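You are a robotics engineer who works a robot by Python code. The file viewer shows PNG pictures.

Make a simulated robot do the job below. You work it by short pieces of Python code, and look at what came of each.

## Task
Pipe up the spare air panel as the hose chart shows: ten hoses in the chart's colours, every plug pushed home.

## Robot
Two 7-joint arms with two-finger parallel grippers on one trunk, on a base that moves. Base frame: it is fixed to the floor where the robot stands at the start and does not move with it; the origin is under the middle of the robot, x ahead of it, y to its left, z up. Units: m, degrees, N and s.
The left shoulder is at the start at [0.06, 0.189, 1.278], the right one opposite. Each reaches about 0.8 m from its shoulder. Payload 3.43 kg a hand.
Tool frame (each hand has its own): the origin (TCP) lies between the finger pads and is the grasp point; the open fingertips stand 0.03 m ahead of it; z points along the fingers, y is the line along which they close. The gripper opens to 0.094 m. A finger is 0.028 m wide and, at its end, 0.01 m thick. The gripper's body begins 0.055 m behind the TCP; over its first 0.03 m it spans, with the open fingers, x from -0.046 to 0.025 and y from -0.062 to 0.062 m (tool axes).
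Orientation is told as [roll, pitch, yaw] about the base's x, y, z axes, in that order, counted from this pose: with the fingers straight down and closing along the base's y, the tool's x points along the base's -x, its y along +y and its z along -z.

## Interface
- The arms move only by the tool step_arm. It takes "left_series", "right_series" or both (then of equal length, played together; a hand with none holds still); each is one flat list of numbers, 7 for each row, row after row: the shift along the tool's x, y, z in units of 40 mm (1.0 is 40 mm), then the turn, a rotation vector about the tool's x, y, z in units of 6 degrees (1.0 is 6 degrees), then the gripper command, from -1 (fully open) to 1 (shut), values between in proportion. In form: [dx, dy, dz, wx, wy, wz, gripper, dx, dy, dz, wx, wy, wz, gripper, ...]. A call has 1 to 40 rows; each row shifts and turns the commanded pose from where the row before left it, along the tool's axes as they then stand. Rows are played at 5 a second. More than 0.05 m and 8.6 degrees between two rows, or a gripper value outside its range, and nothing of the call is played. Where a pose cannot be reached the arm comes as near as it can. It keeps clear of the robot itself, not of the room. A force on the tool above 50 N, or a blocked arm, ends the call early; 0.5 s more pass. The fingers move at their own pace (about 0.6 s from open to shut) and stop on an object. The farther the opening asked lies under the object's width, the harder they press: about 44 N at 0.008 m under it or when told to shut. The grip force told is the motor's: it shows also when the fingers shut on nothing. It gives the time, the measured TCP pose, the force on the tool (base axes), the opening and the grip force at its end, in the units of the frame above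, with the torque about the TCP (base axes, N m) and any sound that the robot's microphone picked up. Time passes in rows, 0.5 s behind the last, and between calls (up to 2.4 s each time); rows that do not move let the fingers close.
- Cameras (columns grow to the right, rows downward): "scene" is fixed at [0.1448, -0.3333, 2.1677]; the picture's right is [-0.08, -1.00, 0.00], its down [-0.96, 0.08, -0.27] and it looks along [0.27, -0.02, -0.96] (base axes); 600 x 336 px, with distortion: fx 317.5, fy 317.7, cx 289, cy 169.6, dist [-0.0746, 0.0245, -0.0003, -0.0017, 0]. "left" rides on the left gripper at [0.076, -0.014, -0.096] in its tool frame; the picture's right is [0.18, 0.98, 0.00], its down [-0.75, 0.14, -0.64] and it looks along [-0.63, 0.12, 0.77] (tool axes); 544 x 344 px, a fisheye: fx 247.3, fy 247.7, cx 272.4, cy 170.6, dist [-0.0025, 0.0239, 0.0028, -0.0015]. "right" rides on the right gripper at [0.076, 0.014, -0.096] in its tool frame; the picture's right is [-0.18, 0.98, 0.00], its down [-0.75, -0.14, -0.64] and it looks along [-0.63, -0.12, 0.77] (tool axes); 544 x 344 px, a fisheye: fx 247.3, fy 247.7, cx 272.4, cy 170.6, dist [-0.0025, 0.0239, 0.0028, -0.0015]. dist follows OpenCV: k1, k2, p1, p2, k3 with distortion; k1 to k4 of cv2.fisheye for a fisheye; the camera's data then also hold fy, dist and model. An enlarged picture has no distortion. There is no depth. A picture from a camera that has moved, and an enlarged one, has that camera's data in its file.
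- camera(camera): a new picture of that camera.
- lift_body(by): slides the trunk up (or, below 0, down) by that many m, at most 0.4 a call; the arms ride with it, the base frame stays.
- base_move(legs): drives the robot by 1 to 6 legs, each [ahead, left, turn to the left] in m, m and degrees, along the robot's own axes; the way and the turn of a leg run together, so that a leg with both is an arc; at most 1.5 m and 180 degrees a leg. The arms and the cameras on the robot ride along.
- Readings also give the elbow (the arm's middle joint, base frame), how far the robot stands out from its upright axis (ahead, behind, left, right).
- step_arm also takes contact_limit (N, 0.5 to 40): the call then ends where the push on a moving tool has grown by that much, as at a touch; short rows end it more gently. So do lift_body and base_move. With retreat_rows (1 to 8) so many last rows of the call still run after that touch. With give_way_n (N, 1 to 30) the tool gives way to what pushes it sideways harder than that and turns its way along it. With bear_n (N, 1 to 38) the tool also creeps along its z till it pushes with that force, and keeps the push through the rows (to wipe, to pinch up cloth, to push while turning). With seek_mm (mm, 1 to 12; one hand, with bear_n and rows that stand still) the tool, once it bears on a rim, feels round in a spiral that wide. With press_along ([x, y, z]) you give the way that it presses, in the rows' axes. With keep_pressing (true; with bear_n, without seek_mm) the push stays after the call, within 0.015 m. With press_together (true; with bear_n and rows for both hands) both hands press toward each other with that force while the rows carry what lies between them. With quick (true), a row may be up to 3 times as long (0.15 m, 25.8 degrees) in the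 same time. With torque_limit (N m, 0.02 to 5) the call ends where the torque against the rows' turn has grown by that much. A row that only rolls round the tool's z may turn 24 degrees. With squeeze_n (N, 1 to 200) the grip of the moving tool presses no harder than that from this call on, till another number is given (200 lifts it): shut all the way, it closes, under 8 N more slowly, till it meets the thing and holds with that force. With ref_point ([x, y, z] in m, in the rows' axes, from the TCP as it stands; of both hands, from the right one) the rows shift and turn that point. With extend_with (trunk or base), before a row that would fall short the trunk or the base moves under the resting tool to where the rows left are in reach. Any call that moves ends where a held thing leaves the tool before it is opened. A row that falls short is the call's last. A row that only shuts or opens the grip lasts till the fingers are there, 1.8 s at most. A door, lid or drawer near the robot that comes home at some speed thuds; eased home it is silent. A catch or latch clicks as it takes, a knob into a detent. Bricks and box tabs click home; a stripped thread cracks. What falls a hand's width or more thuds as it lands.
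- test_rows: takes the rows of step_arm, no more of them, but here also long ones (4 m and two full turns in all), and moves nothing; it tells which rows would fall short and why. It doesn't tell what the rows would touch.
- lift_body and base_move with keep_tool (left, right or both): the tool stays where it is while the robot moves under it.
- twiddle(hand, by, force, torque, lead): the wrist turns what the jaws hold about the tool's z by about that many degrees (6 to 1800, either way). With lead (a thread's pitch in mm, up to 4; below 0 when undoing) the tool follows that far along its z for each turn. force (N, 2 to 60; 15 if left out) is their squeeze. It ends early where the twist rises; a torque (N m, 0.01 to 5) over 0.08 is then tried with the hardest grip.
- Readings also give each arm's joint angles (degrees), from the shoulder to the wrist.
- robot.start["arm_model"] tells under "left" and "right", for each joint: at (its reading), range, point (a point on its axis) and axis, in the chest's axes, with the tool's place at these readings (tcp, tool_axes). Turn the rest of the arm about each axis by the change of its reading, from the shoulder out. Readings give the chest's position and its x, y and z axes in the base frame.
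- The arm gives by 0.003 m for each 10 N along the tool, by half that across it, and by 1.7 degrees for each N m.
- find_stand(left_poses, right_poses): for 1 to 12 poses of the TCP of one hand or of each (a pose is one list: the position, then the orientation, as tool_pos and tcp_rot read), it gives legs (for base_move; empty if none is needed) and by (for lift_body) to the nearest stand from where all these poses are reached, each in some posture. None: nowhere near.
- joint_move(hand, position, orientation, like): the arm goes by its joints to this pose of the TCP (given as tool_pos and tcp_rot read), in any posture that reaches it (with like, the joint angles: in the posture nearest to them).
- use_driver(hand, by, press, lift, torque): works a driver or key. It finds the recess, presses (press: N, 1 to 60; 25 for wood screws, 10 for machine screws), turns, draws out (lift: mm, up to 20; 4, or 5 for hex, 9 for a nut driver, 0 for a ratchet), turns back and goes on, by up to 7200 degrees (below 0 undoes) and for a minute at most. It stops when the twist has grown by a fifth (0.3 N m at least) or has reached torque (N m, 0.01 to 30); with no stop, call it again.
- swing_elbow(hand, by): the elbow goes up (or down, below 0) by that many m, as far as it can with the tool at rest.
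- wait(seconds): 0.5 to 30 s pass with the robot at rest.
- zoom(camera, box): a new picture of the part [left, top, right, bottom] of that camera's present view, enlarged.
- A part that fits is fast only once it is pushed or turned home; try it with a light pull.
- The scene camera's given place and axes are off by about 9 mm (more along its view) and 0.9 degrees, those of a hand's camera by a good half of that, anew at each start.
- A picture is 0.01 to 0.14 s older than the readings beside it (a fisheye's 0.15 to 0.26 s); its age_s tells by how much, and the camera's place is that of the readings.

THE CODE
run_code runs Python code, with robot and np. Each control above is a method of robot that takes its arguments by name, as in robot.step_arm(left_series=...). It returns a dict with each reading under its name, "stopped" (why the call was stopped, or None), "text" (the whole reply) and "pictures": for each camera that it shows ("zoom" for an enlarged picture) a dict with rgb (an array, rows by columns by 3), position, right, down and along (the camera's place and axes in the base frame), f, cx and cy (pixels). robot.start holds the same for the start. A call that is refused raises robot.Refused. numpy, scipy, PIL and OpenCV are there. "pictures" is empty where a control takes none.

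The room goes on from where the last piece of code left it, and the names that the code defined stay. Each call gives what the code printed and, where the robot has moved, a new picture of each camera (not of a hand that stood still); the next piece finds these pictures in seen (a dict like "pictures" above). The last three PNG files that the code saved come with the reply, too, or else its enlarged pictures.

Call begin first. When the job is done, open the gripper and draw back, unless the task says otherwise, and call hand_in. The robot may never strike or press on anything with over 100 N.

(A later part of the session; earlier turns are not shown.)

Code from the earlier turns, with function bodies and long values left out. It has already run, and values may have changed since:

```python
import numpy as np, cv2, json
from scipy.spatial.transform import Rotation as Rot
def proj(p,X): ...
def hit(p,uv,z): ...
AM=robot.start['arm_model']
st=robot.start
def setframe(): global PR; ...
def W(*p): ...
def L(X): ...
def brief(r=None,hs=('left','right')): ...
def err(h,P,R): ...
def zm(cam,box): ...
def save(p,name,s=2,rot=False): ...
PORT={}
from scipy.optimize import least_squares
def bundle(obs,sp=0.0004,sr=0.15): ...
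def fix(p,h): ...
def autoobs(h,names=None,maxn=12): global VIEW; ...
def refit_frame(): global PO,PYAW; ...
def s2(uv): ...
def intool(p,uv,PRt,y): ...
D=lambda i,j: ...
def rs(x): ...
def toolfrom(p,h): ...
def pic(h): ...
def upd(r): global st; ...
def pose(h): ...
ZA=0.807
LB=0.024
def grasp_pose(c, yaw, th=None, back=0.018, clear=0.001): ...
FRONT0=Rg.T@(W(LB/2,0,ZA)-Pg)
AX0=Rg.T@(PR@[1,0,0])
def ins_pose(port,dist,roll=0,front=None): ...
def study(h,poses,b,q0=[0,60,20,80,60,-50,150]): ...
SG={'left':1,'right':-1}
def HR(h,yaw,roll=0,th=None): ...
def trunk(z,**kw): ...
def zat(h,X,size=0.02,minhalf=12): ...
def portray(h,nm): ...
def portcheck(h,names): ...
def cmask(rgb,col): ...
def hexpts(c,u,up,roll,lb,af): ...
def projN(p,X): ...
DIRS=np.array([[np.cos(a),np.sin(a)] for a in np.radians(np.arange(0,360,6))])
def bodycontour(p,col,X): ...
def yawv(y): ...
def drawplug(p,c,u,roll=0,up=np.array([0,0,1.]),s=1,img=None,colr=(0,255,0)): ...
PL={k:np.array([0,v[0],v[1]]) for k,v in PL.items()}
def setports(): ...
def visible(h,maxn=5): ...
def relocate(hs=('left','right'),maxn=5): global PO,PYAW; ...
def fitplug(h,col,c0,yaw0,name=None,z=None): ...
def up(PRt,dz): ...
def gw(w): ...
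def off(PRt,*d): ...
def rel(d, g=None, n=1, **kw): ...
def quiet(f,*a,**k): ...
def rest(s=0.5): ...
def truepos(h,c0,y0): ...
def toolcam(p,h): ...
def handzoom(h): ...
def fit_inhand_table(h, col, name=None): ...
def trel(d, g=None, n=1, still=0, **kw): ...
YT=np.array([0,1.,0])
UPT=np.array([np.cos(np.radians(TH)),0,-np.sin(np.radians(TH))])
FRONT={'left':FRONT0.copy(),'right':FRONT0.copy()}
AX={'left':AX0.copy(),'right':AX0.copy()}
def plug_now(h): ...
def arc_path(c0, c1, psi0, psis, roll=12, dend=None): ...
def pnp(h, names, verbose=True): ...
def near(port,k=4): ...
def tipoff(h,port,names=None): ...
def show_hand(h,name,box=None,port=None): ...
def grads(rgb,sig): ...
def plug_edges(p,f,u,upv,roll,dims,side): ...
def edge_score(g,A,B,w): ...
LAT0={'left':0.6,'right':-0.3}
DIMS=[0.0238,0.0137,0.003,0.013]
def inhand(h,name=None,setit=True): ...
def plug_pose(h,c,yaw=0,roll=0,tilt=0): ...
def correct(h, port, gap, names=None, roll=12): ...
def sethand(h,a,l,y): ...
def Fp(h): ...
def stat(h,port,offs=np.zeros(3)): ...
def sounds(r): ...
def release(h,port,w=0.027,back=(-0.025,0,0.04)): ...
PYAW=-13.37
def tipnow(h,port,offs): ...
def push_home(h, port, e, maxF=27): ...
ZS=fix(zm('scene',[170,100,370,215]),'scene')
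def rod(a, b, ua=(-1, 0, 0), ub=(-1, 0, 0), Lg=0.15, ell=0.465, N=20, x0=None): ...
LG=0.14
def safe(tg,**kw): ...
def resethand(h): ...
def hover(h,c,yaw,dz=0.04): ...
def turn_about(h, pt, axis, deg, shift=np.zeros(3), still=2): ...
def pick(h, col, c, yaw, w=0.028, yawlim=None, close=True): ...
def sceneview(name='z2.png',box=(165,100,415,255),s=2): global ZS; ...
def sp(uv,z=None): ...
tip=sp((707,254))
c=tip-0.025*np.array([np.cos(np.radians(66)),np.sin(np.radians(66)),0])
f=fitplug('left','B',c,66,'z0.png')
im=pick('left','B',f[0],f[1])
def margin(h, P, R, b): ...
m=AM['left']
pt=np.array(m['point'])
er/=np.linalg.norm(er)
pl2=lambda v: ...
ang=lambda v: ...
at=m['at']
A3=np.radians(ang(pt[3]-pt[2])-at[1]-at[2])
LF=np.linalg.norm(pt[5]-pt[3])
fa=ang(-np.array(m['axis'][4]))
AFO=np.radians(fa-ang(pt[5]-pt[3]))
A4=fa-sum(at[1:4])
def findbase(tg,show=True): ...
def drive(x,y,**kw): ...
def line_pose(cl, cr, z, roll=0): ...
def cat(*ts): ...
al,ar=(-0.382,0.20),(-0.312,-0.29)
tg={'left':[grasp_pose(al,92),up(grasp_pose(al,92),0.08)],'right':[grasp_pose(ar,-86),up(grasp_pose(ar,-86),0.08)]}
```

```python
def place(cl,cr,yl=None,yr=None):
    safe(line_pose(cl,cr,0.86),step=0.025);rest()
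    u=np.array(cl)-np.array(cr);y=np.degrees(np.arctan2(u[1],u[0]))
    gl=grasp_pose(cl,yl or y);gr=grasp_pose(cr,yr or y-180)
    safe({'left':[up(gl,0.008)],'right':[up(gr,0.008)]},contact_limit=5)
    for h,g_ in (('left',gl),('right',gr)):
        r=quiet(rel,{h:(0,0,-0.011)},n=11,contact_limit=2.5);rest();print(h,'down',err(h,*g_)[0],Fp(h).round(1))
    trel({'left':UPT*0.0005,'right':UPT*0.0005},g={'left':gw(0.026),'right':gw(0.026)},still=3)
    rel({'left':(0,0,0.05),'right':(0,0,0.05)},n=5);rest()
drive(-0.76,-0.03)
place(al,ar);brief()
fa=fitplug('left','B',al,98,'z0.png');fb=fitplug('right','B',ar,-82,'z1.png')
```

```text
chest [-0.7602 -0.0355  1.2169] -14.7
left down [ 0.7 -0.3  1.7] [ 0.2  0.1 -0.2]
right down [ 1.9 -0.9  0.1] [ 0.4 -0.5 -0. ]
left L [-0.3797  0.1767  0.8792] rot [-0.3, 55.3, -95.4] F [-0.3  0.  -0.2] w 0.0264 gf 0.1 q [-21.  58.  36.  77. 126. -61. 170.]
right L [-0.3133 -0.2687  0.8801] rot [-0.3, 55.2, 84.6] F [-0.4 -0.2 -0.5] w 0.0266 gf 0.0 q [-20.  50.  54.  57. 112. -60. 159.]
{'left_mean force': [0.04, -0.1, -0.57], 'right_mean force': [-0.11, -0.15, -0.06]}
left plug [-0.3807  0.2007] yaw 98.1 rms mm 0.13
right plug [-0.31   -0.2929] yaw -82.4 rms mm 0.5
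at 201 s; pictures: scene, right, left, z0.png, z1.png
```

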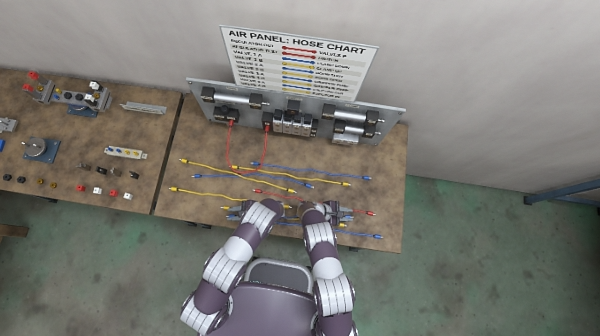

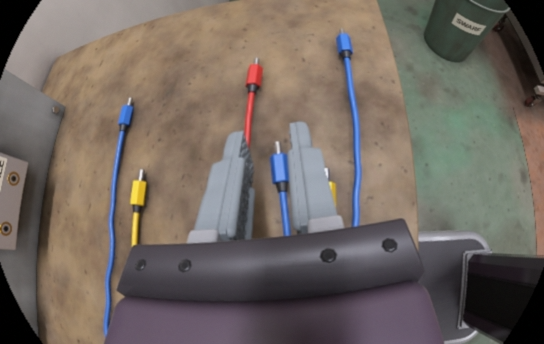

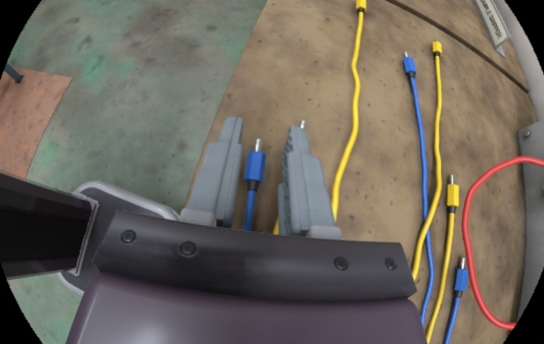

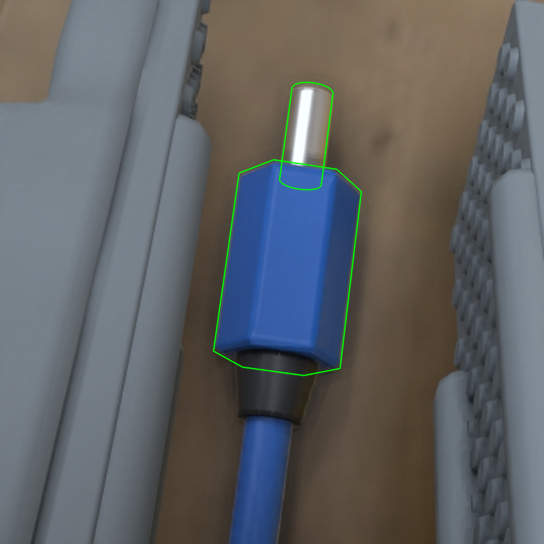

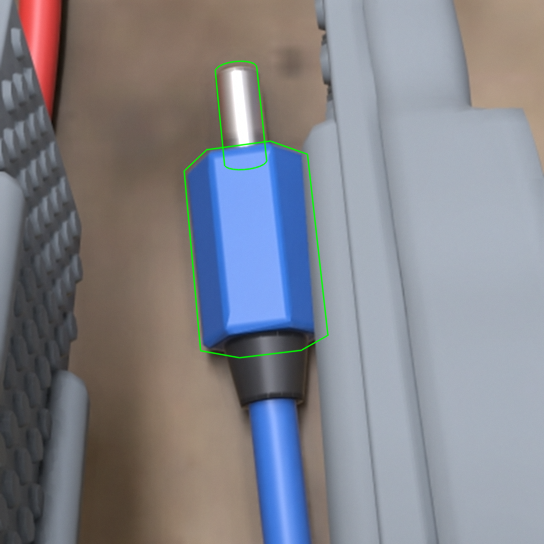

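```python
p=zm('scene',[215,22,385,105]);img=p['rgb']
pf=fix(p,'scene');xs=0.046
src=np.float32([proj(pf,W(xs,y,z)) for y,z in [(0.26,1.47),(-0.26,1.47),(-0.26,1.14),(0.26,1.14)]])
save(cv2.warpPerspective(img,cv2.getPerspectiveTransform(src,np.float32([[0,0],[780,0],[780,495],[0,495]])),(780,495),flags=cv2.INTER_CUBIC),'z0.png',1)
PAIRS={'a':('ROUT','P'),'b':('TEST','SW'),'c':('1A','DOWN'),'d':('1B','UP'),'e':('SHUT','2A'),'f':('OPEN','2B'),'g':('3A','FREE'),'h':('3B','GRIP'),'i':('4A','EOUT'),'j':('4B','EIN')}
SH={k:rod(PL[a],PL[b],Lg=LG) for k,(a,b) in PAIRS.items()}
im=np.full((760,900,3),255,np.uint8);cols={'a':(220,0,0),'b':(220,0,0),'c':(0,60,220),'e':(0,60,220),'g':(0,60,220),'i':(0,60,220)}
for k,P_ in SH.items():
    for f in (lambda X:(450-X[1]*1200,20+(1.12-X[2])*1200),lambda X:(450-X[1]*1200,430-X[0]*1200)):
        q=np.int32([f(X) for X in P_]);cv2.polylines(im,[q],False,cols.get(k,(220,170,0)),2,cv2.LINE_AA);cv2.putText(im,k,tuple(q[10].tolist()),0,0.7,(0,0,0),2)
for x in (0,-0.1,-0.2): cv2.line(im,(0,int(430-x*1200)),(900,int(430-x*1200)),(180,180,180),1)
save(im,'z1.png',1)
resethand('left');resethand('right')
yl,yr=(-0.168,0.461),(-0.2346,-0.036)
findbase({'left':[grasp_pose(yl,82.6)],'right':[grasp_pose(yr,-105)]})
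findbase({'left':[plug_pose('left',PL['OPEN']+[d,0,0],0,12) for d in (0,-0.07)],'right':[plug_pose('right',PL['2B']+[d,0,0],0,12) for d in (0,-0.07)]})
```

```text
[(26.0, -0.75, 0.252, 1.16), (26.0, -0.75, 0.212, 1.16), (26.0, -0.75, 0.172, 1.16), (22.9, -0.7, 0.292, 1.16)]
[(33.0, -0.75, 0.13, 1.16), (31.5, -0.75, 0.09, 1.16), (30.0, -0.75, 0.17, 1.16), (29.5, -0.8, 0.17, 1.16)]
at 201 s; pictures: z0.png, z1.png
```

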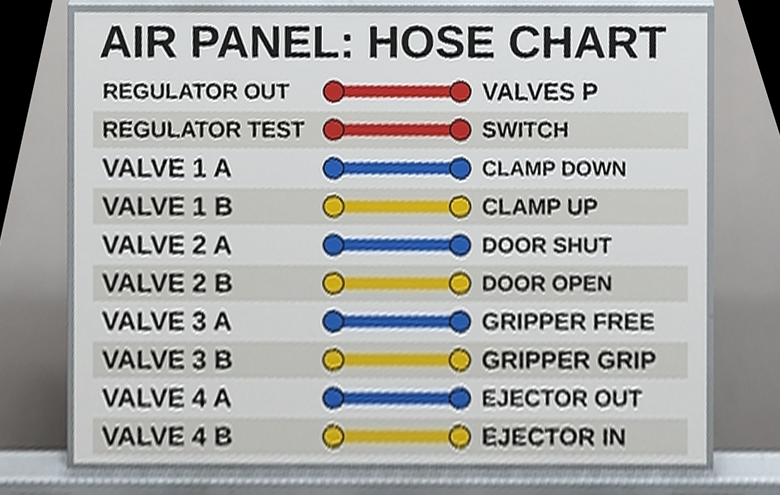

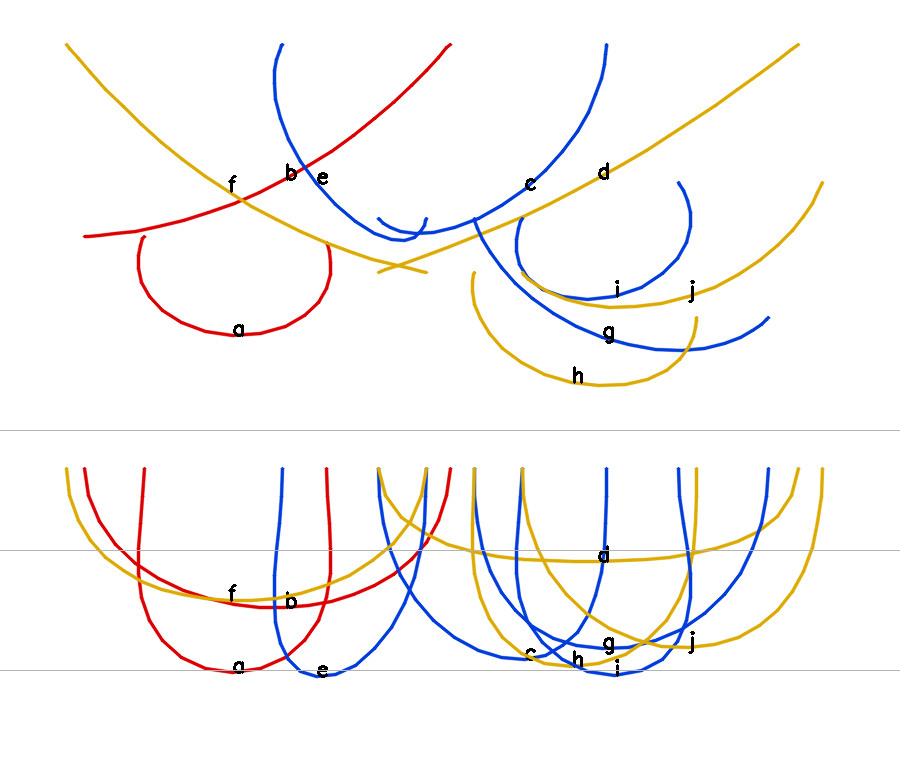

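```python
HCOL={}
def inhand(h,name=None,setit=True,col=None):
    col=col or HCOL[h];raw,p=handzoom(h);side=1 if h=='left' else -1
    def par(x):
        u=AX0*np.cos(np.radians(x[1]))+YT*np.sin(np.radians(x[1]))
        return FRONT0-AX0*0.018+AX0*x[0]/1000+YT*LAT0[h]/1000+u*0.018,u
    m=cmask(raw['rgb'],col);nl,lab,stt,cen=cv2.connectedComponentsWithStats(m);e=np.round(proj(p,FRONT0-AX0*0.008+UPT*0.007)).astype(int)
    k=lab[e[1],e[0]]
    if k==0: k=1+np.argmax(stt[1:,4])
    ys,xs=np.nonzero(lab==k);yf=proj(p,FRONT0-AX0*0.007)[1];keep=(ys<yf)&(ys>yf-150)&(abs(xs-e[0])<110);con=np.c_[xs,ys][keep].astype(float)
    sup=(con@DIRS.T).max(0)+0.5;an=np.degrees(np.arctan2(DIRS[:,0]*side,-DIRS[:,1]));use=(an>-25)&(an<85)
    def res(x):
        f,u=par(x);return np.r_[((projN(p,hexpts(f-u*0.012,u,UPT,x[2]*3,0.0233,0.0136))@DIRS.T).max(0)-sup)[use],x[2]*1.0]
    s=least_squares(res,[0,0,0],loss='soft_l1');x=s.x;f,u=par(x)
    print(h,'in hand: ahead %.1f yaw %.1f roll %.0f rms %.1f'%(x[0],x[1],x[2]*3,np.sqrt(np.mean(s.fun**2))))
    if setit: FRONT[h]=f;AX[h]=u
    im=cv2.resize(raw['rgb'],None,fx=1.5,fy=1.5,interpolation=cv2.INTER_CUBIC)
    A,B,_=plug_edges(p,f,u,UPT,x[2]*3,DIMS,side)
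    for a_,b_ in zip(A,B): cv2.line(im,tuple(np.round(((a_+.5)*1.5-.5)*16).astype(int).tolist()),tuple(np.round(((b_+.5)*1.5-.5)*16).astype(int).tolist()),(0,255,0),1,cv2.LINE_AA,4)
    im=im[60:460,250:570]
    if name: save(im,name,1)
    return x,im
def pick2(col,cl,yl,cr,yr,**k):
    HCOL['left']=HCOL['right']=col
    a=pick('left',col,cl,yl,**k);b=pick('right',col,cr,yr,**k);save(np.hstack([a,b]),'z0.png',1)
rel({'left':(0,0,0.05),'right':(0,0,0.05)},n=3);drive(-0.74,0.18)
safe({'left':[hover('left',yl,82.6,0.1),hover('left',yl,82.6,0.05)],'right':[hover('right',yr,-103,0.1),hover('right',yr,-103,0.05)]},g={'left':gw(0.032),'right':gw(0.032)})
pick2('Y',yl,82.6,yr,-103);brief();sceneview()
```

```text
chest [-0.7402  0.1691  1.2166] -15.1
left plug [-0.17    0.4613] yaw 82.4 rms mm 0.09
left touch dz mm -0.3 F 1.2 True
left ahead -2.2 lat -0.1 yaw -1.5 rms px 2.0
left ahead 1.1 lat 0.5 yaw 0.4 rms px 1.1
left ahead 1.1 lat 0.5 yaw 0.3 rms px 0.9
left in hand: ahead -0.2 yaw -0.3 roll 1 rms 0.6
left width 0.0145
right plug [-0.2327 -0.035 ] yaw -96.9 rms mm 0.1
right touch dz mm -0.4 F 0.9 True
right ahead -2.9 lat 0.9 yaw 0.4 rms px 1.1
right ahead 0.1 lat -0.2 yaw -0.0 rms px 1.2
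right in hand: ahead 1.2 yaw 0.6 roll 1 rms 0.5
right width 0.0146
left L [-0.1724  0.4378  0.831 ] rot [-0.2, 54.6, -110.2] F [-0.2 -0.4 -0.4] w 0.0145 gf 44.1 q [ -9.  88.  16.  41. 114. -64. 140.]
right L [-0.2285 -0.0107  0.8294] rot [0.8, 55.0, 69.8] F [-0.2 -0.9 -0.4] w 0.0146 gf 43.5 q [-22.  93.  18.  24. 133. -82. 141.]
{'left_mean force': [0.25, -0.06, 0.16], 'right_mean force': [0.18, -0.24, 0.31], "right joints allow a turn about the tool's z of": [30.0, -310.0]}
at 227 s; pictures: scene, right, left, z0.png, z2.png
```

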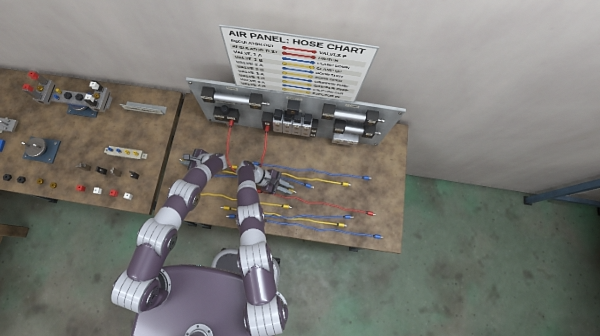

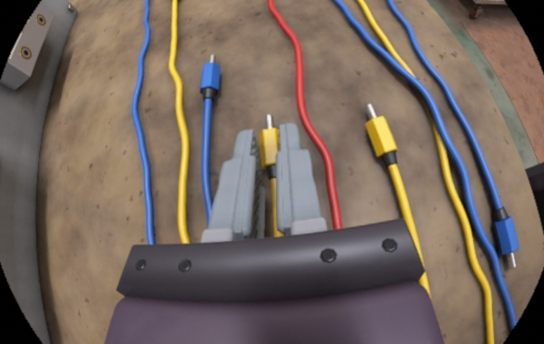

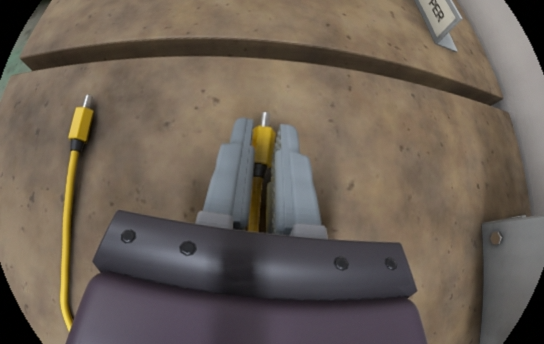

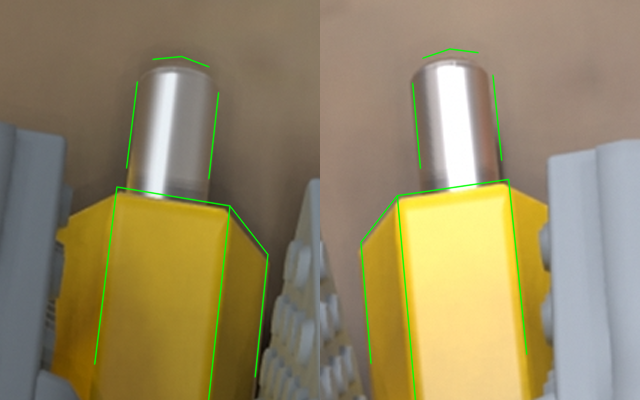

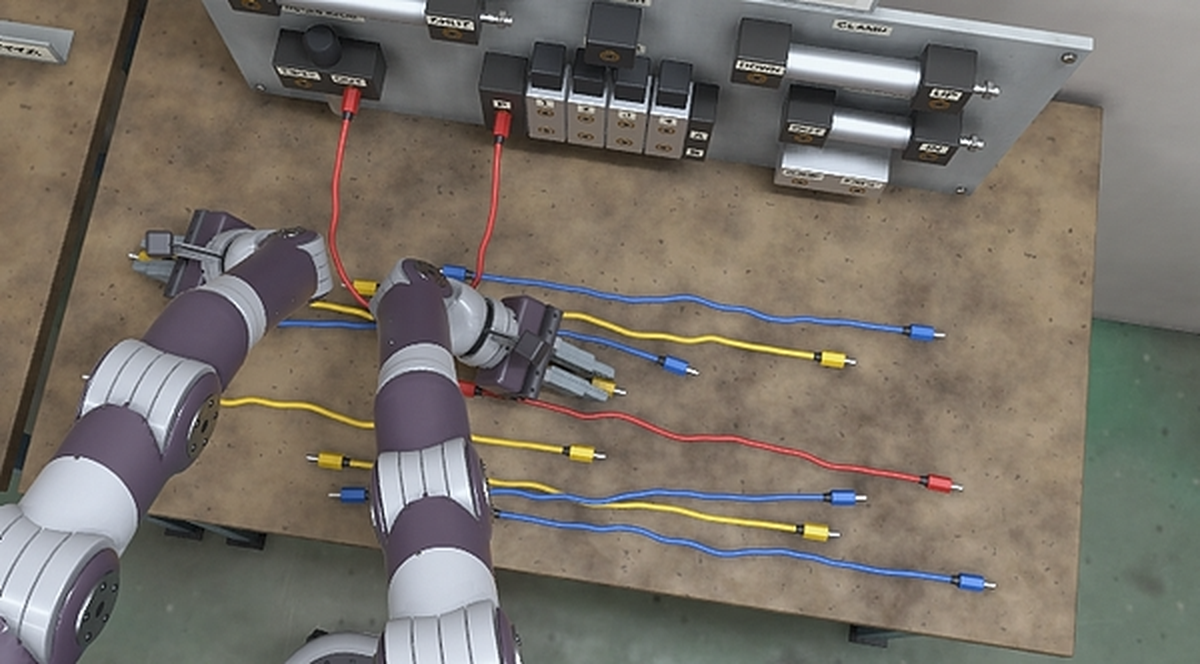

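```python
def lift_out(back=0.05,z=1.0):
    a,ua=plug_now('left');b,ub=plug_now('right');u=(a-b)/np.linalg.norm(a-b)
    tg={h:[off(pose(h),*(np.array([0,0,0.025])-SG[h]*u*0.002)),off(pose(h),*(np.array([-back,0,0.035])-SG[h]*u*0.003))] for h in ('left','right')}
    safe(tg,step=0.015)
    a=plug_now('left')[0];b=plug_now('right')[0];m=(a+b)/2;return m
def transit(m0,A1,B1,rolls=(12,12),z=1.0,psis=(84,70,55,40,25,12,0)):
    A1=np.array(A1,float);B1=np.array(B1,float);m1=(A1+B1)/2;dend=np.linalg.norm(A1-B1);u1=(A1-B1)/dend;m0=np.array([m0[0],m0[1],z]);tg={'left':[],'right':[]}
    for ps in psis:
        f=(84-ps)/84;al=np.radians(90-ps);d=0.452*np.sin(al)/al+0.064*np.sin(np.radians(ps))+(dend-0.2878)*f**2
        m=m0*(1-f)+m1*f;u=np.array([0,1.,0])*(1-f**1.5)+u1*f**1.5;u/=np.linalg.norm(u)
        for h,rl in zip(tg,rolls): tg[h].append(plug_pose(h,m+SG[h]*u*d/2,ps,rl*min(1,0.3+2.5*f)))
    return tg
m=lift_out(0.05)
tg=transit(m,PL['OPEN']+[-0.07,0,-0.01],PL['2B']+[-0.07,0,0.06],z=1.0)
b=L(st['chest position']);print([[round(margin(h,*p_,b)[0]) for p_ in tg[h]] for h in tg])
safe(tg,step=0.025,ang=5);rest();brief();sceneview()
```

```text
[[35, 39, 42, 38, 35, 35, 34], [35, 41, 43, 40, 37, 35, 26]]
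left L [-0.1051  0.3148  1.112 ] rot [-20.9, 53.1, 149.3] F [ 0.7  0.4 -0.9] w 0.0145 gf 44.2 q [ -8.  20.  39.  82.  43. -21. 134.]
right L [-0.1065  0.0222  0.9885] rot [20.7, 53.0, -175.9] F [-0.4  0.6 -1. ] w 0.0146 gf 44.5 q [-11.  30.  64.  52.  35. -25. 142.]
{'left_mean force': [-0.44, 0.01, -0.44], 'right_mean force': [0.3, 0.4, 0.1]}
at 236 s; pictures: scene, right, left, z2.png
```

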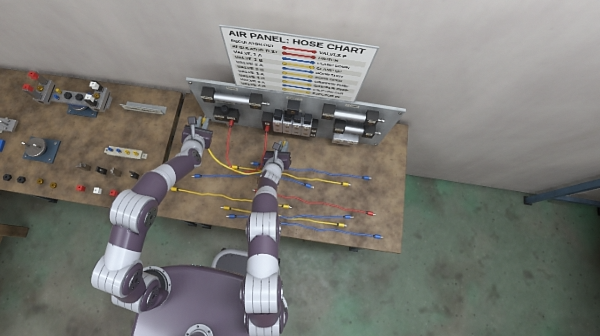

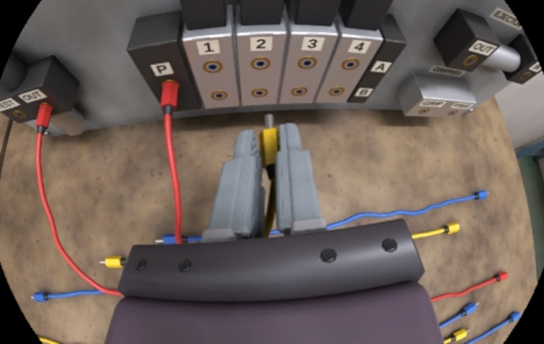

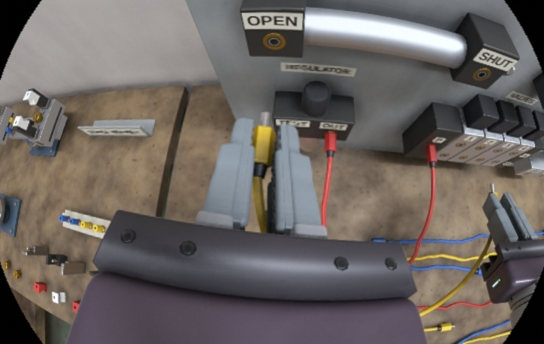

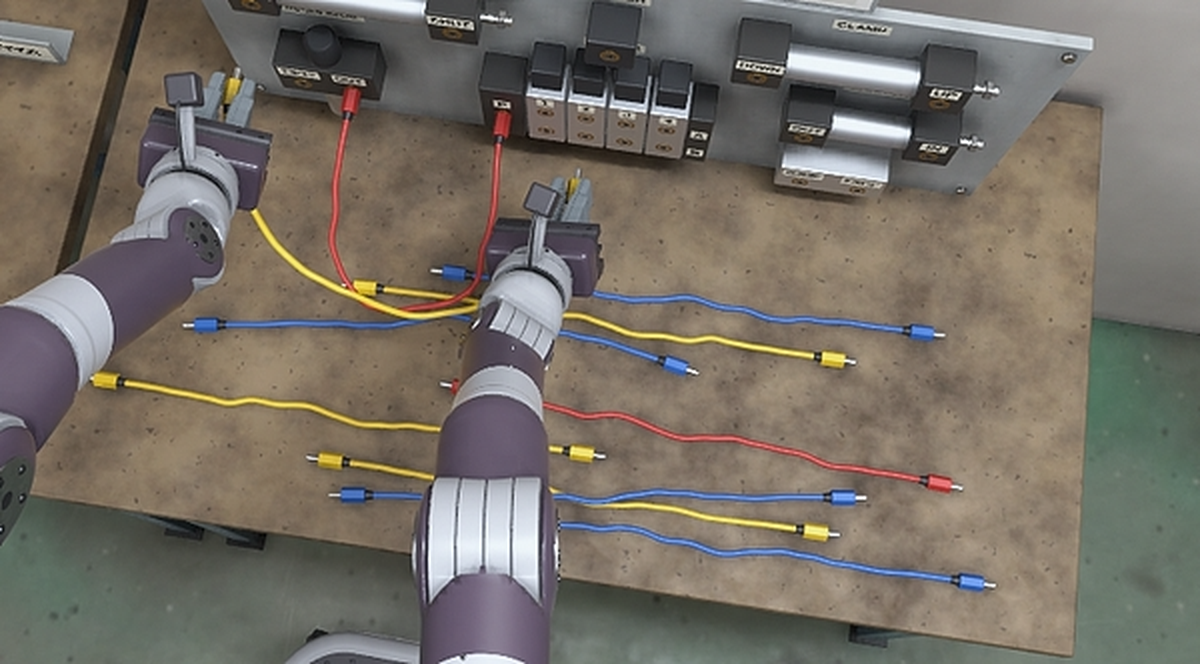

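```python
def align(h,port,roll=12,names=None,pre=None):
    path=(pre or [])+[plug_pose(h,PL[port]+[-0.024,0,0.012],0,roll),plug_pose(h,PL[port]+[-0.022,0,0],0,roll)]
    safe({h:path},step=0.015,contact_limit=6);rest()
    f0=FRONT[h].copy();x,im=inhand(h,setit=False)
    for i in range(3):
        e,u=quiet(correct,h,port,0.0085,names,roll)
        if np.hypot(e[1],e[2])<0.0009 and np.abs(u[1:]).max()<0.012: break
    P,R,n_=pnp(h,names or near(port));print(' tip-port',(e*1000).round(1),'axis',np.degrees(u[1:]).round(1))
    raw=zm(h,[218,70,326,178] if h=='right' else [210,67,318,175]);im=drawplug(toolcam(raw,h),FRONT[h]-AX[h]*LB/2,AX[h],0,UPT)[30:430,100:440]
    return e,im,n_
def push_home(h,port,e,maxF=27):
    offs=e-tipnow(h,port,0);log=[]
    def note(tag):
        tp=tipnow(h,port,offs);log.append('%s %.1f %s'%(tag,tp[0]*1000,Fp(h).round().astype(int).tolist()));return tp
    rel({h:(-e[0]-0.003,-e[1],-e[2])},n=2)
    r=rel({h:(0.009,0,0)},n=6,contact_limit=7);rest();tp=note('enter');snap='snap' in r.get('heard','')
    if tp[0]<1.5e-3:
        print('; '.join(log));print('NOT ENTERED');return False
    for i in range(12):
        F=Fp(h);lat=np.clip(F[1:]*0.00015,-0.0007,0.0007)
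        r=rel({h:(0.004,lat[0],lat[1])},n=3,contact_limit=12);r2=rest();hd=str(r.get('heard',''))+str(r2.get('heard',''));tp=note('push '+hd)
        snap=snap or 'snap' in hd
        if snap or Fp(h)[0]<-maxF: break
    if not snap:
        print('; '.join(log));print('NO SNAP');return False
    if Fp(h)[0]>-12: rel({h:(0.003,0,0)},n=2,contact_limit=10);rest();note('seat')
    for i in range(5):
        F=Fp(h)
        if F[0]>3.5: break
        r=rel({h:(-min(0.008,max(0.002,(5-F[0])*0.0005)),0,0)},n=3);rest();tp=note('pull '+str(r.get('heard','')))
    print('; '.join(log));ok=Fp(h)[0]>3 and tp[0]>0.0105
    print(port,'HOME' if ok else 'CHECK');return ok
def plug_in(h,port,roll=12,name='z0.png',names=None,pre=None,back=(-0.025,0,0.04),w=0.027):
    e,im,n_=align(h,port,roll,names,pre)
    if n_<1 or np.hypot(e[1],e[2])>0.0015: save(im,name,1);raise RuntimeError('align')
    if not push_home(h,port,e): save(np.hstack([im,zm(h,[218,70,326,178] if h=='right' else [210,67,318,175])['rgb'][30:430,100:440]]),name,1);raise RuntimeError('push')
    release(h,port,w,back);p=zat(h,PORT[port]-PR@[0.012,0,0],0.045);save(np.hstack([im,cv2.resize(p['rgb'],(400,400),interpolation=cv2.INTER_AREA)]),name,1)
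plug_in('right','2B',12,'z0.png')
plug_in('left','OPEN',12,'z1.png',names=['OPEN','SHUT','TEST','SW'])
sceneview()
```

```text
right in hand: ahead 1.4 yaw 4.8 roll -13 rms 1.7
 pnp right ['2B', '1B', '3B', '2A'] shift [-0.6 -0.2  0.7] [-0.03  0.02  0.05] res 0.3
 tip-port [-7.  -0.1  0. ] axis [0.1 0.5]
enter 3.3 [-4, 0, 2]; push  6.7 [-7, -1, 3]; push  7.6 [-11, -1, 5]; push snap 12.1 [-10, 0, 3]; seat 12.1 [-17, -1, 4]; pull  10.9 [-1, 0, -2]; pull  12.0 [6, 2, -4]
2B HOME
released 2B 0.0272 [-0.1  0.1 -0. ]
left in hand: ahead -0.3 yaw -0.7 roll 1 rms 0.6
 pnp left ['OPEN', 'SHUT'] shift [ 0.4  0.4 -0.3] [ 0.02 -0.    0.03] res 0.1
 tip-port [-9.2 -0.4 -0.3] axis [-0.  -0.1]
enter 4.3 [-4, 2, 0]; push  7.4 [-7, 1, 0]; push  8.4 [-12, 0, 0]; push snap 13.6 [-13, -1, -1]; pull  12.8 [5, 1, -1]
OPEN HOME
released OPEN 0.0272 [ 0.4  0.1 -0.1]
at 276 s; pictures: scene, right, left, z0.png, z1.png, z2.png
```

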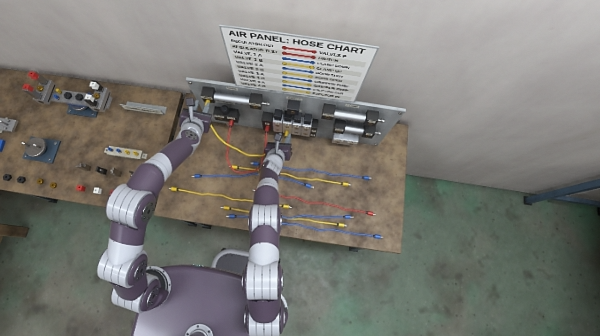

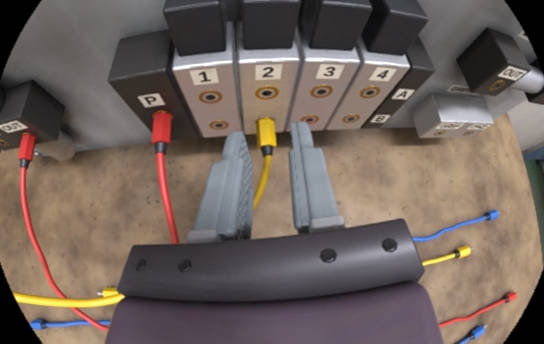

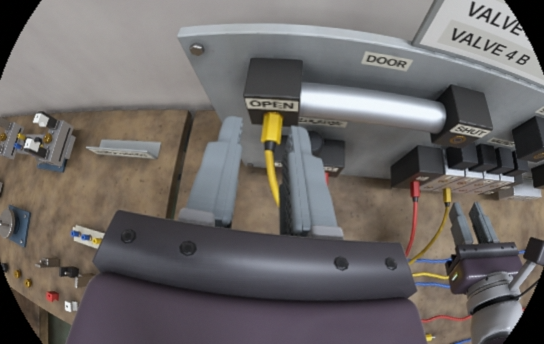

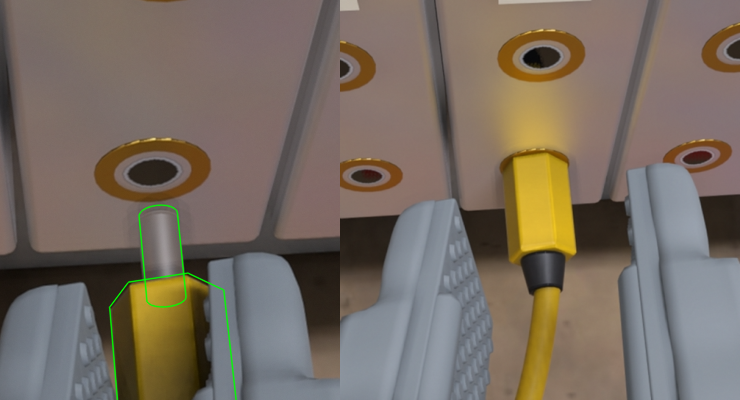

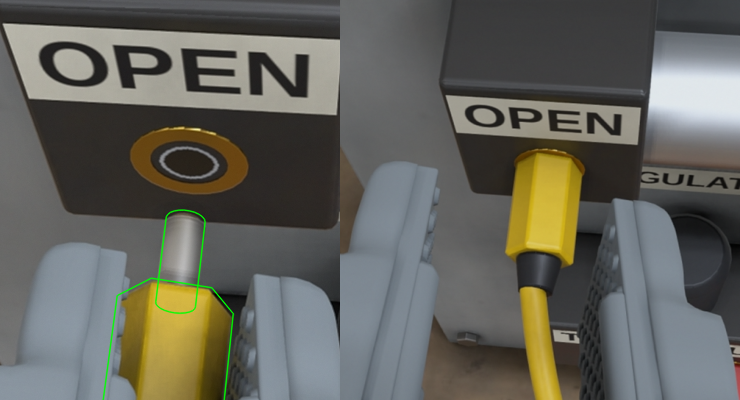

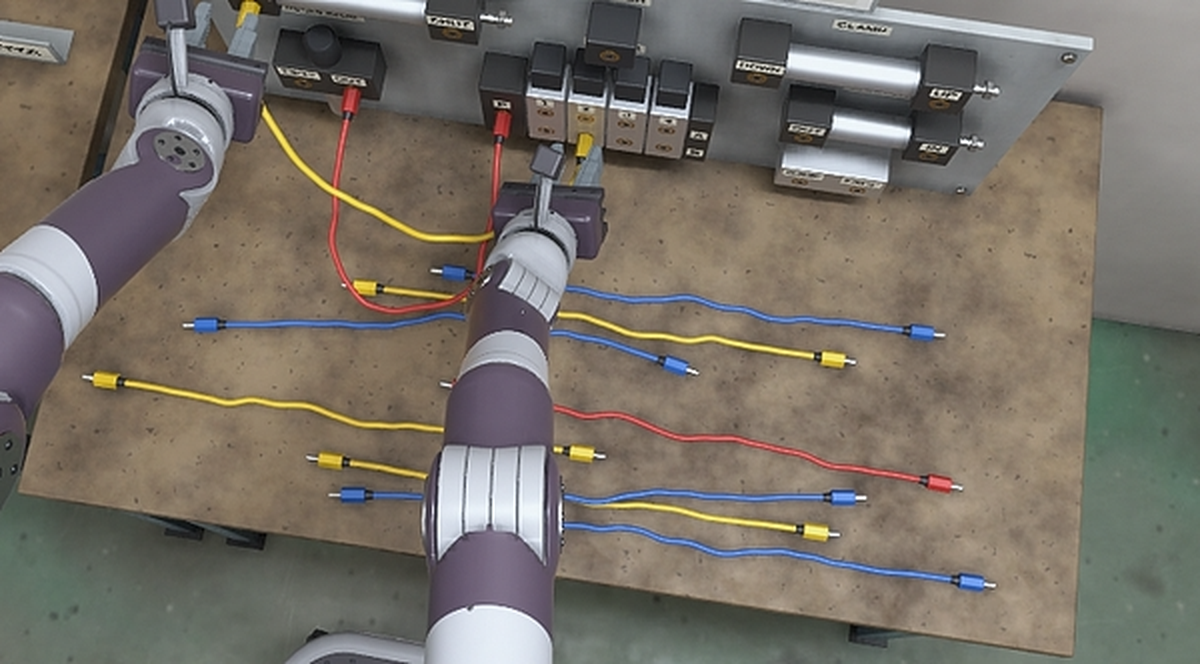

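```python
def mid_pose(h,c,yaw,roll=10):
    R=HR(h,yaw,roll);return W(c)-R@FRONT0,R
def go_hover(cl,yl,cr,yr,z=1.03,w=0.032):
    # from before the panel, back over the loops, to over the two plugs
    resethand('left');resethand('right');a=plug_now('left')[0];b=plug_now('right')[0]
    tg={'left':[],'right':[]}
    for h,p0,c,y in (('left',a,cl,yl),('right',b,cr,-yr)):
        z0=max(z,p0[2]+0.01);c=np.array([c[0],c[1],0]);xm=min(c[0],-0.2)
        tg[h]=[mid_pose(h,[p0[0]-0.04,p0[1],z0],5,12),mid_pose(h,[0.5*(p0[0]+xm)-0.02,0.5*(p0[1]+c[1]),0.5*(z0+z)],0.45*y,15),mid_pose(h,[xm,c[1]+SG[h]*0.015,z-0.04],0.9*y,8),hover(h,c,SG[h]*y,0.11),hover(h,c,SG[h]*y,0.05)]
    bb=L(st['chest position']);print([[round(margin(h,*p_,bb)[0]) for p_ in tg[h]] for h in tg])
    safe(tg,g={'left':gw(w),'right':gw(w)},step=0.03,ang=6)
bl,br=(-0.228,0.388),(-0.198,-0.105)
go_hover(bl,99,br,-98)
pick2('B',bl,99,br,-98);brief()
```

```text
[[35, 43, 35, 27, 26], [35, 47, 40, 32, 26]]
left hand would fall short: row 9, 10 (row 9: the arm would meet the other arm; short by 0.012 m and 4.0 degrees; another posture of the arm reaches the last pose; with extend_with the robot looks for a place from which the rows are in reach)
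Traceback (most recent call last):
  File "code52", line 14, in <module>
    go_hover(bl,99,br,-98)
    ~~~~~~~~^^^^^^^^^^^^^^
  File "code52", line 12, in go_hover
    safe(tg,g={'left':gw(w),'right':gw(w)},step=0.03,ang=6)
    ~~~~^^^^^^^^^^^^^^^^^^^^^^^^^^^^^^^^^^^^^^^^^^^^^^^^^^^
  File "code42", line 5, in safe
    if 'would' in tx: print(tx);raise RuntimeError('unreachable')
                                ^^^^^^^^^^^^^^^^^^^^^^^^^^^^^^^^^
RuntimeError: unreachable
at 276 s; pictures: scene
```

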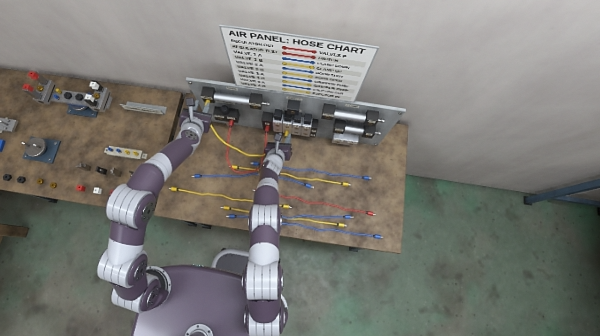

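```python
def go_hover(cl,yl,cr,yr,z=1.03,w=0.032):
    resethand('left');resethand('right');a=plug_now('left')[0];b=plug_now('right')[0]
    tg={'left':[],'right':[]}
    for h,p0,c,y in (('left',a,cl,yl),('right',b,cr,-yr)):
        z0=max(z,p0[2]+0.01);c=np.array([c[0],c[1],0]);xm=min(c[0],-0.2);s=SG[h]
        tg[h]=[mid_pose(h,[p0[0]-0.04,p0[1],z0],5,12),mid_pose(h,[0.5*(p0[0]+xm)-0.02,c[1]+s*0.005,0.5*(z0+z)],0.45*y,15),mid_pose(h,[xm,c[1]+s*0.04,z-0.04],0.9*y,6),off(hover(h,c,s*y,0.11),0,s*0.005,0),hover(h,c,s*y,0.05)]
    bb=L(st['chest position']);print([[round(margin(h,*p_,bb)[0]) for p_ in tg[h]] for h in tg])
    safe(tg,g={'left':gw(w),'right':gw(w)},step=0.03,ang=6)
go_hover(bl,99,br,-98)
pick2('B',bl,99,br,-98);brief()
```

```text
[[35, 41, 37, 27, 26], [35, 45, 41, 32, 26]]
left plug [-0.2299  0.3868] yaw 99.5 rms mm 0.14
left touch dz mm 0.0 F 0.7 True
left ahead -0.3 lat 1.7 yaw -1.4 rms px 6.4
left ahead -0.0 lat 0.3 yaw -0.9 rms px 5.4
left in hand: ahead -0.1 yaw 0.1 roll 2 rms 0.7
left width 0.0141
right plug [-0.1981 -0.1076] yaw -99.8 rms mm 0.12
right touch dz mm -0.4 F 3.6 True
right ahead -0.5 lat -0.9 yaw -0.2 rms px 1.2
right ahead -0.4 lat -1.6 yaw 0.5 rms px 1.5
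right in hand: ahead 0.6 yaw 0.1 roll -1 rms 0.4
right width 0.0145
left L [-0.2247  0.3653  0.8307] rot [-0.5, 54.8, -92.6] F [-0.7 -0.1 -0.5] w 0.0141 gf 44.2 q [-17.  95.   9.  36. 134. -80. 145.]
right L [-0.1935 -0.0845  0.8312] rot [0.5, 55.0, 67.6] F [-0.  -0.7  0.6] w 0.0145 gf 44.5 q [-13. 109.  -3.  23. 129. -83. 132.]
{'left_mean force': [0.03, 0.3, 0.07], 'right_mean force': [0.17, 0.03, 0.07], "right joints allow a turn about the tool's z of": [40.0, -300.0]}
at 300 s; pictures: scene, right, left, z0.png
```

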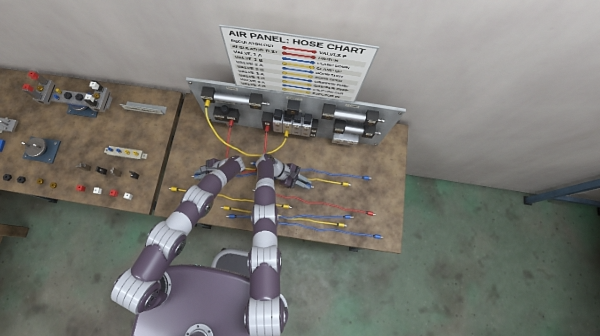

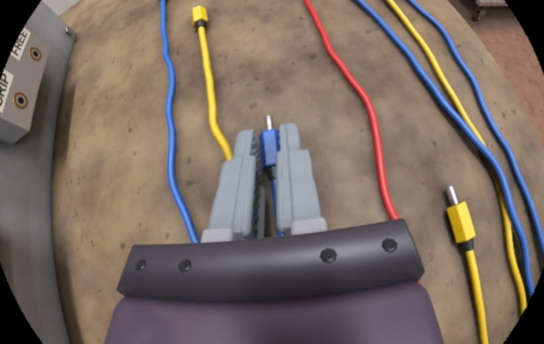

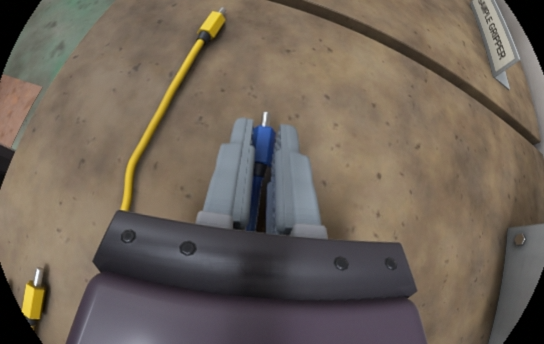

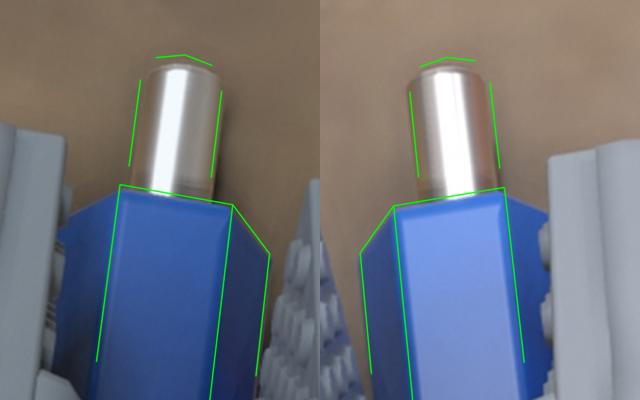

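```python
def place(cl,cr,z=0.845):
    safe(line_pose(cl,cr,z),step=0.02);rest()
    u=np.array(cl)-np.array(cr);y=np.degrees(np.arctan2(u[1],u[0]))
    gl=grasp_pose(cl,y);gr=grasp_pose(cr,y-180)
    safe({'left':[up(gl,0.008)],'right':[up(gr,0.008)]},contact_limit=5)
    for h,g_ in (('left',gl),('right',gr)):
        r=quiet(rel,{h:(0,0,-0.011)},n=11,contact_limit=2.5);rest();print(h,'down',err(h,*g_)[0],Fp(h).round(1))
    trel({'left':UPT*0.0005,'right':UPT*0.0005},g={'left':gw(0.026),'right':gw(0.026)},still=3)
    rel({'left':(0,0,0.05),'right':(0,0,0.05)},n=5);rest()
m=lift_out(0.035)
gl_,gr_=(-0.255,0.503),(-0.229,0.012)
place(gl_,gr_)
fa=fitplug('left','B',gl_,93);fb=fitplug('right','B',gr_,-87)
rel({'left':(-0.06,0,0.03),'right':(-0.06,0,0.03)},n=3);rel({'left':(0,0,0.06),'right':(0,0,0.06)},n=3)
resethand('left');resethand('right')
findbase({'left':[grasp_pose((-0.145,-0.035),80),grasp_pose((-0.22,-0.027),88)],'right':[grasp_pose((-0.122,-0.358),-89),grasp_pose((-0.235,-0.52),-92)]})
drive(-0.70,-0.22);brief();sceneview()
```

```text
left down [ 0.  -1.3  0.5] [0.4 0.3 2.2]
right down [ 0.9 -1.8  1. ] [-0.2 -0.7  0.7]
left plug [-0.2547  0.504 ] yaw 91.6 rms mm 0.11
right plug [-0.228   0.0051] yaw -87.1 rms mm 1.13
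[(17.4, -0.66, -0.15, 1.16), (16.0, -0.7, -0.155, 1.16), (14.4, -0.66, -0.15, 1.22), (12.2, -0.62, -0.15, 1.16)]
chest [-0.6954 -0.2037  1.2266] -14.8
left L [-0.2688  0.104   0.9718] rot [-0.3, 54.9, -100.9] F [ 0.1 -0.7 -0.1] w 0.026 gf 0.0 q [ -6.  41.  38.  85. 110. -59. 162.]
right L [-0.2459 -0.3429  0.9684] rot [0.6, 55.3, 80.0] F [-0.2 -0.7 -0.4] w 0.0265 gf 0.0 q [-31.  52.  32.  69. 129. -71. 153.]
{'left_mean force': [0.02, 0.26, 0.11], 'right_mean force': [-0.23, 0.24, 0.03]}
at 321 s; pictures: scene, right, left, z2.png
```

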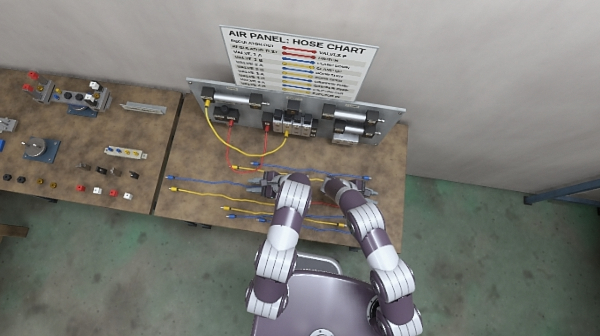

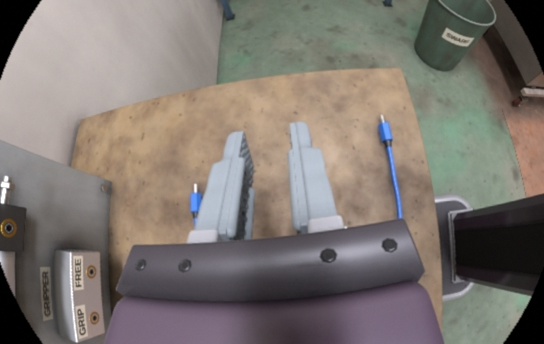

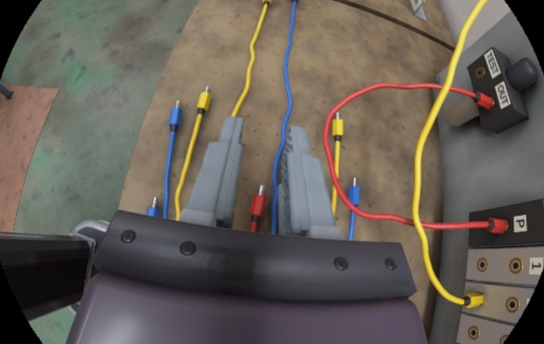

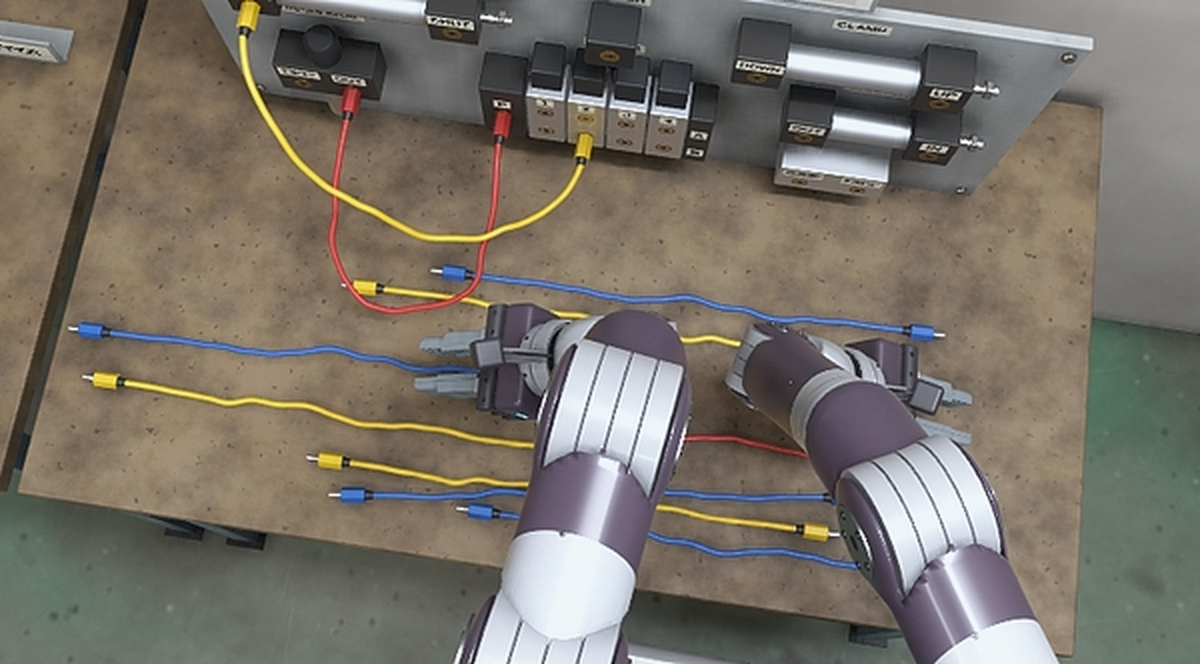

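```python
drive(-0.63,-0.14)
safe({'left':[mid_pose('left',[-0.25,0.12,0.97],85,5)]})
trunk(1.20)
cr=(-0.1214,-0.3577);HCOL['right']=HCOL['left']='B'
safe({'right':[hover('right',cr,-89,0.11),hover('right',cr,-89,0.05)]},g={'right':gw(0.032)})
ia=pick('right','B',cr,-89)
safe({'right':[off(pose('right'),0,0,0.015),plug_pose('right',[-0.124,-0.53,0.825],90,0)]},step=0.015)
cl=(-0.133,-0.02)
safe({'left':[hover('left',(-0.17,0.0),90,0.13),hover('left',cl,90,0.11),hover('left',cl,90,0.05)]},g={'left':gw(0.032)})
ib=pick('left','B',cl,90);save(np.hstack([ib,ia]),'z0.png',0.6);brief()
```

```text
chest [-0.6315 -0.1418  1.2266] -14.9
left hand would fall short: row 2, 3 (row 2: the arm would meet the other arm; short by 0.004 m and 0.0 degrees; the last pose is in reach with the trunk moved by 0.05 m; with extend_with the robot looks for a place from which the rows are in reach)
Traceback (most recent call last):
  File "code55", line 3, in <module>
    safe({'left':[mid_pose('left',[-0.25,0.12,0.97],85,5)]})
    ~~~~^^^^^^^^^^^^^^^^^^^^^^^^^^^^^^^^^^^^^^^^^^^^^^^^^^^^
  File "code42", line 5, in safe
    if 'would' in tx: print(tx);raise RuntimeError('unreachable')
                                ^^^^^^^^^^^^^^^^^^^^^^^^^^^^^^^^^
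RuntimeError: unreachable
at 324 s; pictures: scene, right, left
```

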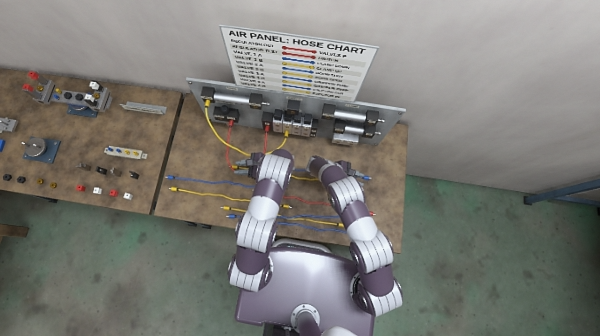

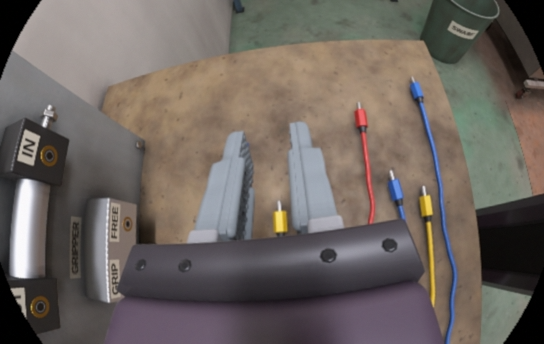

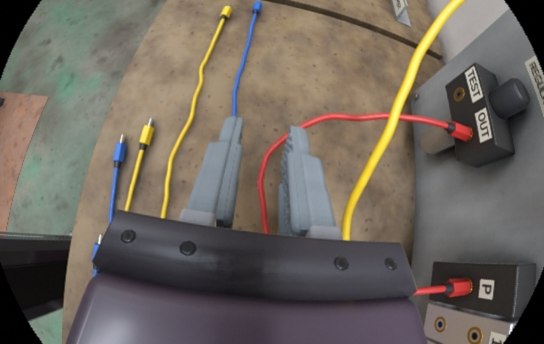

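```python
cr=(-0.1214,-0.3577);HCOL['right']=HCOL['left']='B'
safe({'left':[off(pose('left'),-0.05,0.0,0.02)],'right':[hover('right',cr,-89,0.13)]},g={'right':gw(0.032)})
trunk(1.20)
safe({'right':[hover('right',cr,-89,0.05)]})
ia=pick('right','B',cr,-89)
safe({'right':[off(pose('right'),0,0,0.015),plug_pose('right',[-0.124,-0.53,0.825],90,0)]},step=0.015)
cl=(-0.133,-0.018)
safe({'left':[hover('left',(-0.21,-0.005),90,0.13),hover('left',cl,90,0.11),hover('left',cl,90,0.05)]},g={'left':gw(0.032)})
ib=pick('left','B',cl,90);save(np.hstack([ib,ia]),'z0.png',0.6);brief()
```

```text
right plug [-0.1234 -0.3582] yaw -89.1 rms mm 0.12
right touch dz mm -0.7 F 0.3 True
right ahead -1.8 lat 1.2 yaw 0.1 rms px 1.6
right ahead 1.2 lat -1.4 yaw 0.1 rms px 1.3
right ahead -0.2 lat -1.0 yaw 0.3 rms px 1.8
right in hand: ahead -0.8 yaw 0.8 roll -1 rms 0.5
right width 0.0142
left plug [-0.1345 -0.0215] yaw 91.1 rms mm 0.16
left touch dz mm -0.7 F -0.2 True
left ahead -0.5 lat -0.3 yaw -1.5 rms px 2.4
left ahead 0.3 lat 0.6 yaw 0.8 rms px 1.7
left in hand: ahead 0.2 yaw 1.1 roll 2 rms 0.7
left width 0.0144
left L [-0.133  -0.0437  0.8305] rot [-0.4, 55.0, -101.0] F [-0.1 -0.3 -0.1] w 0.0144 gf 43.9 q [-28.  90.  12.  36. 136. -82. 146.]
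right L [-0.1221 -0.4976  0.8439] rot [0.0, 55.1, 77.4] F [-0.1 -0.2 -0.3] w 0.0142 gf 44.4 q [ -2.  70.  31.  52. 107. -59. 149.]
{'left_mean force': [0.02, 0.01, 0.31], 'right_mean force': [0.17, 0.11, -0.15], "left joints allow a turn about the tool's z of": [320.0, -30.0]}
at 351 s; pictures: scene, right, left, z0.png
```

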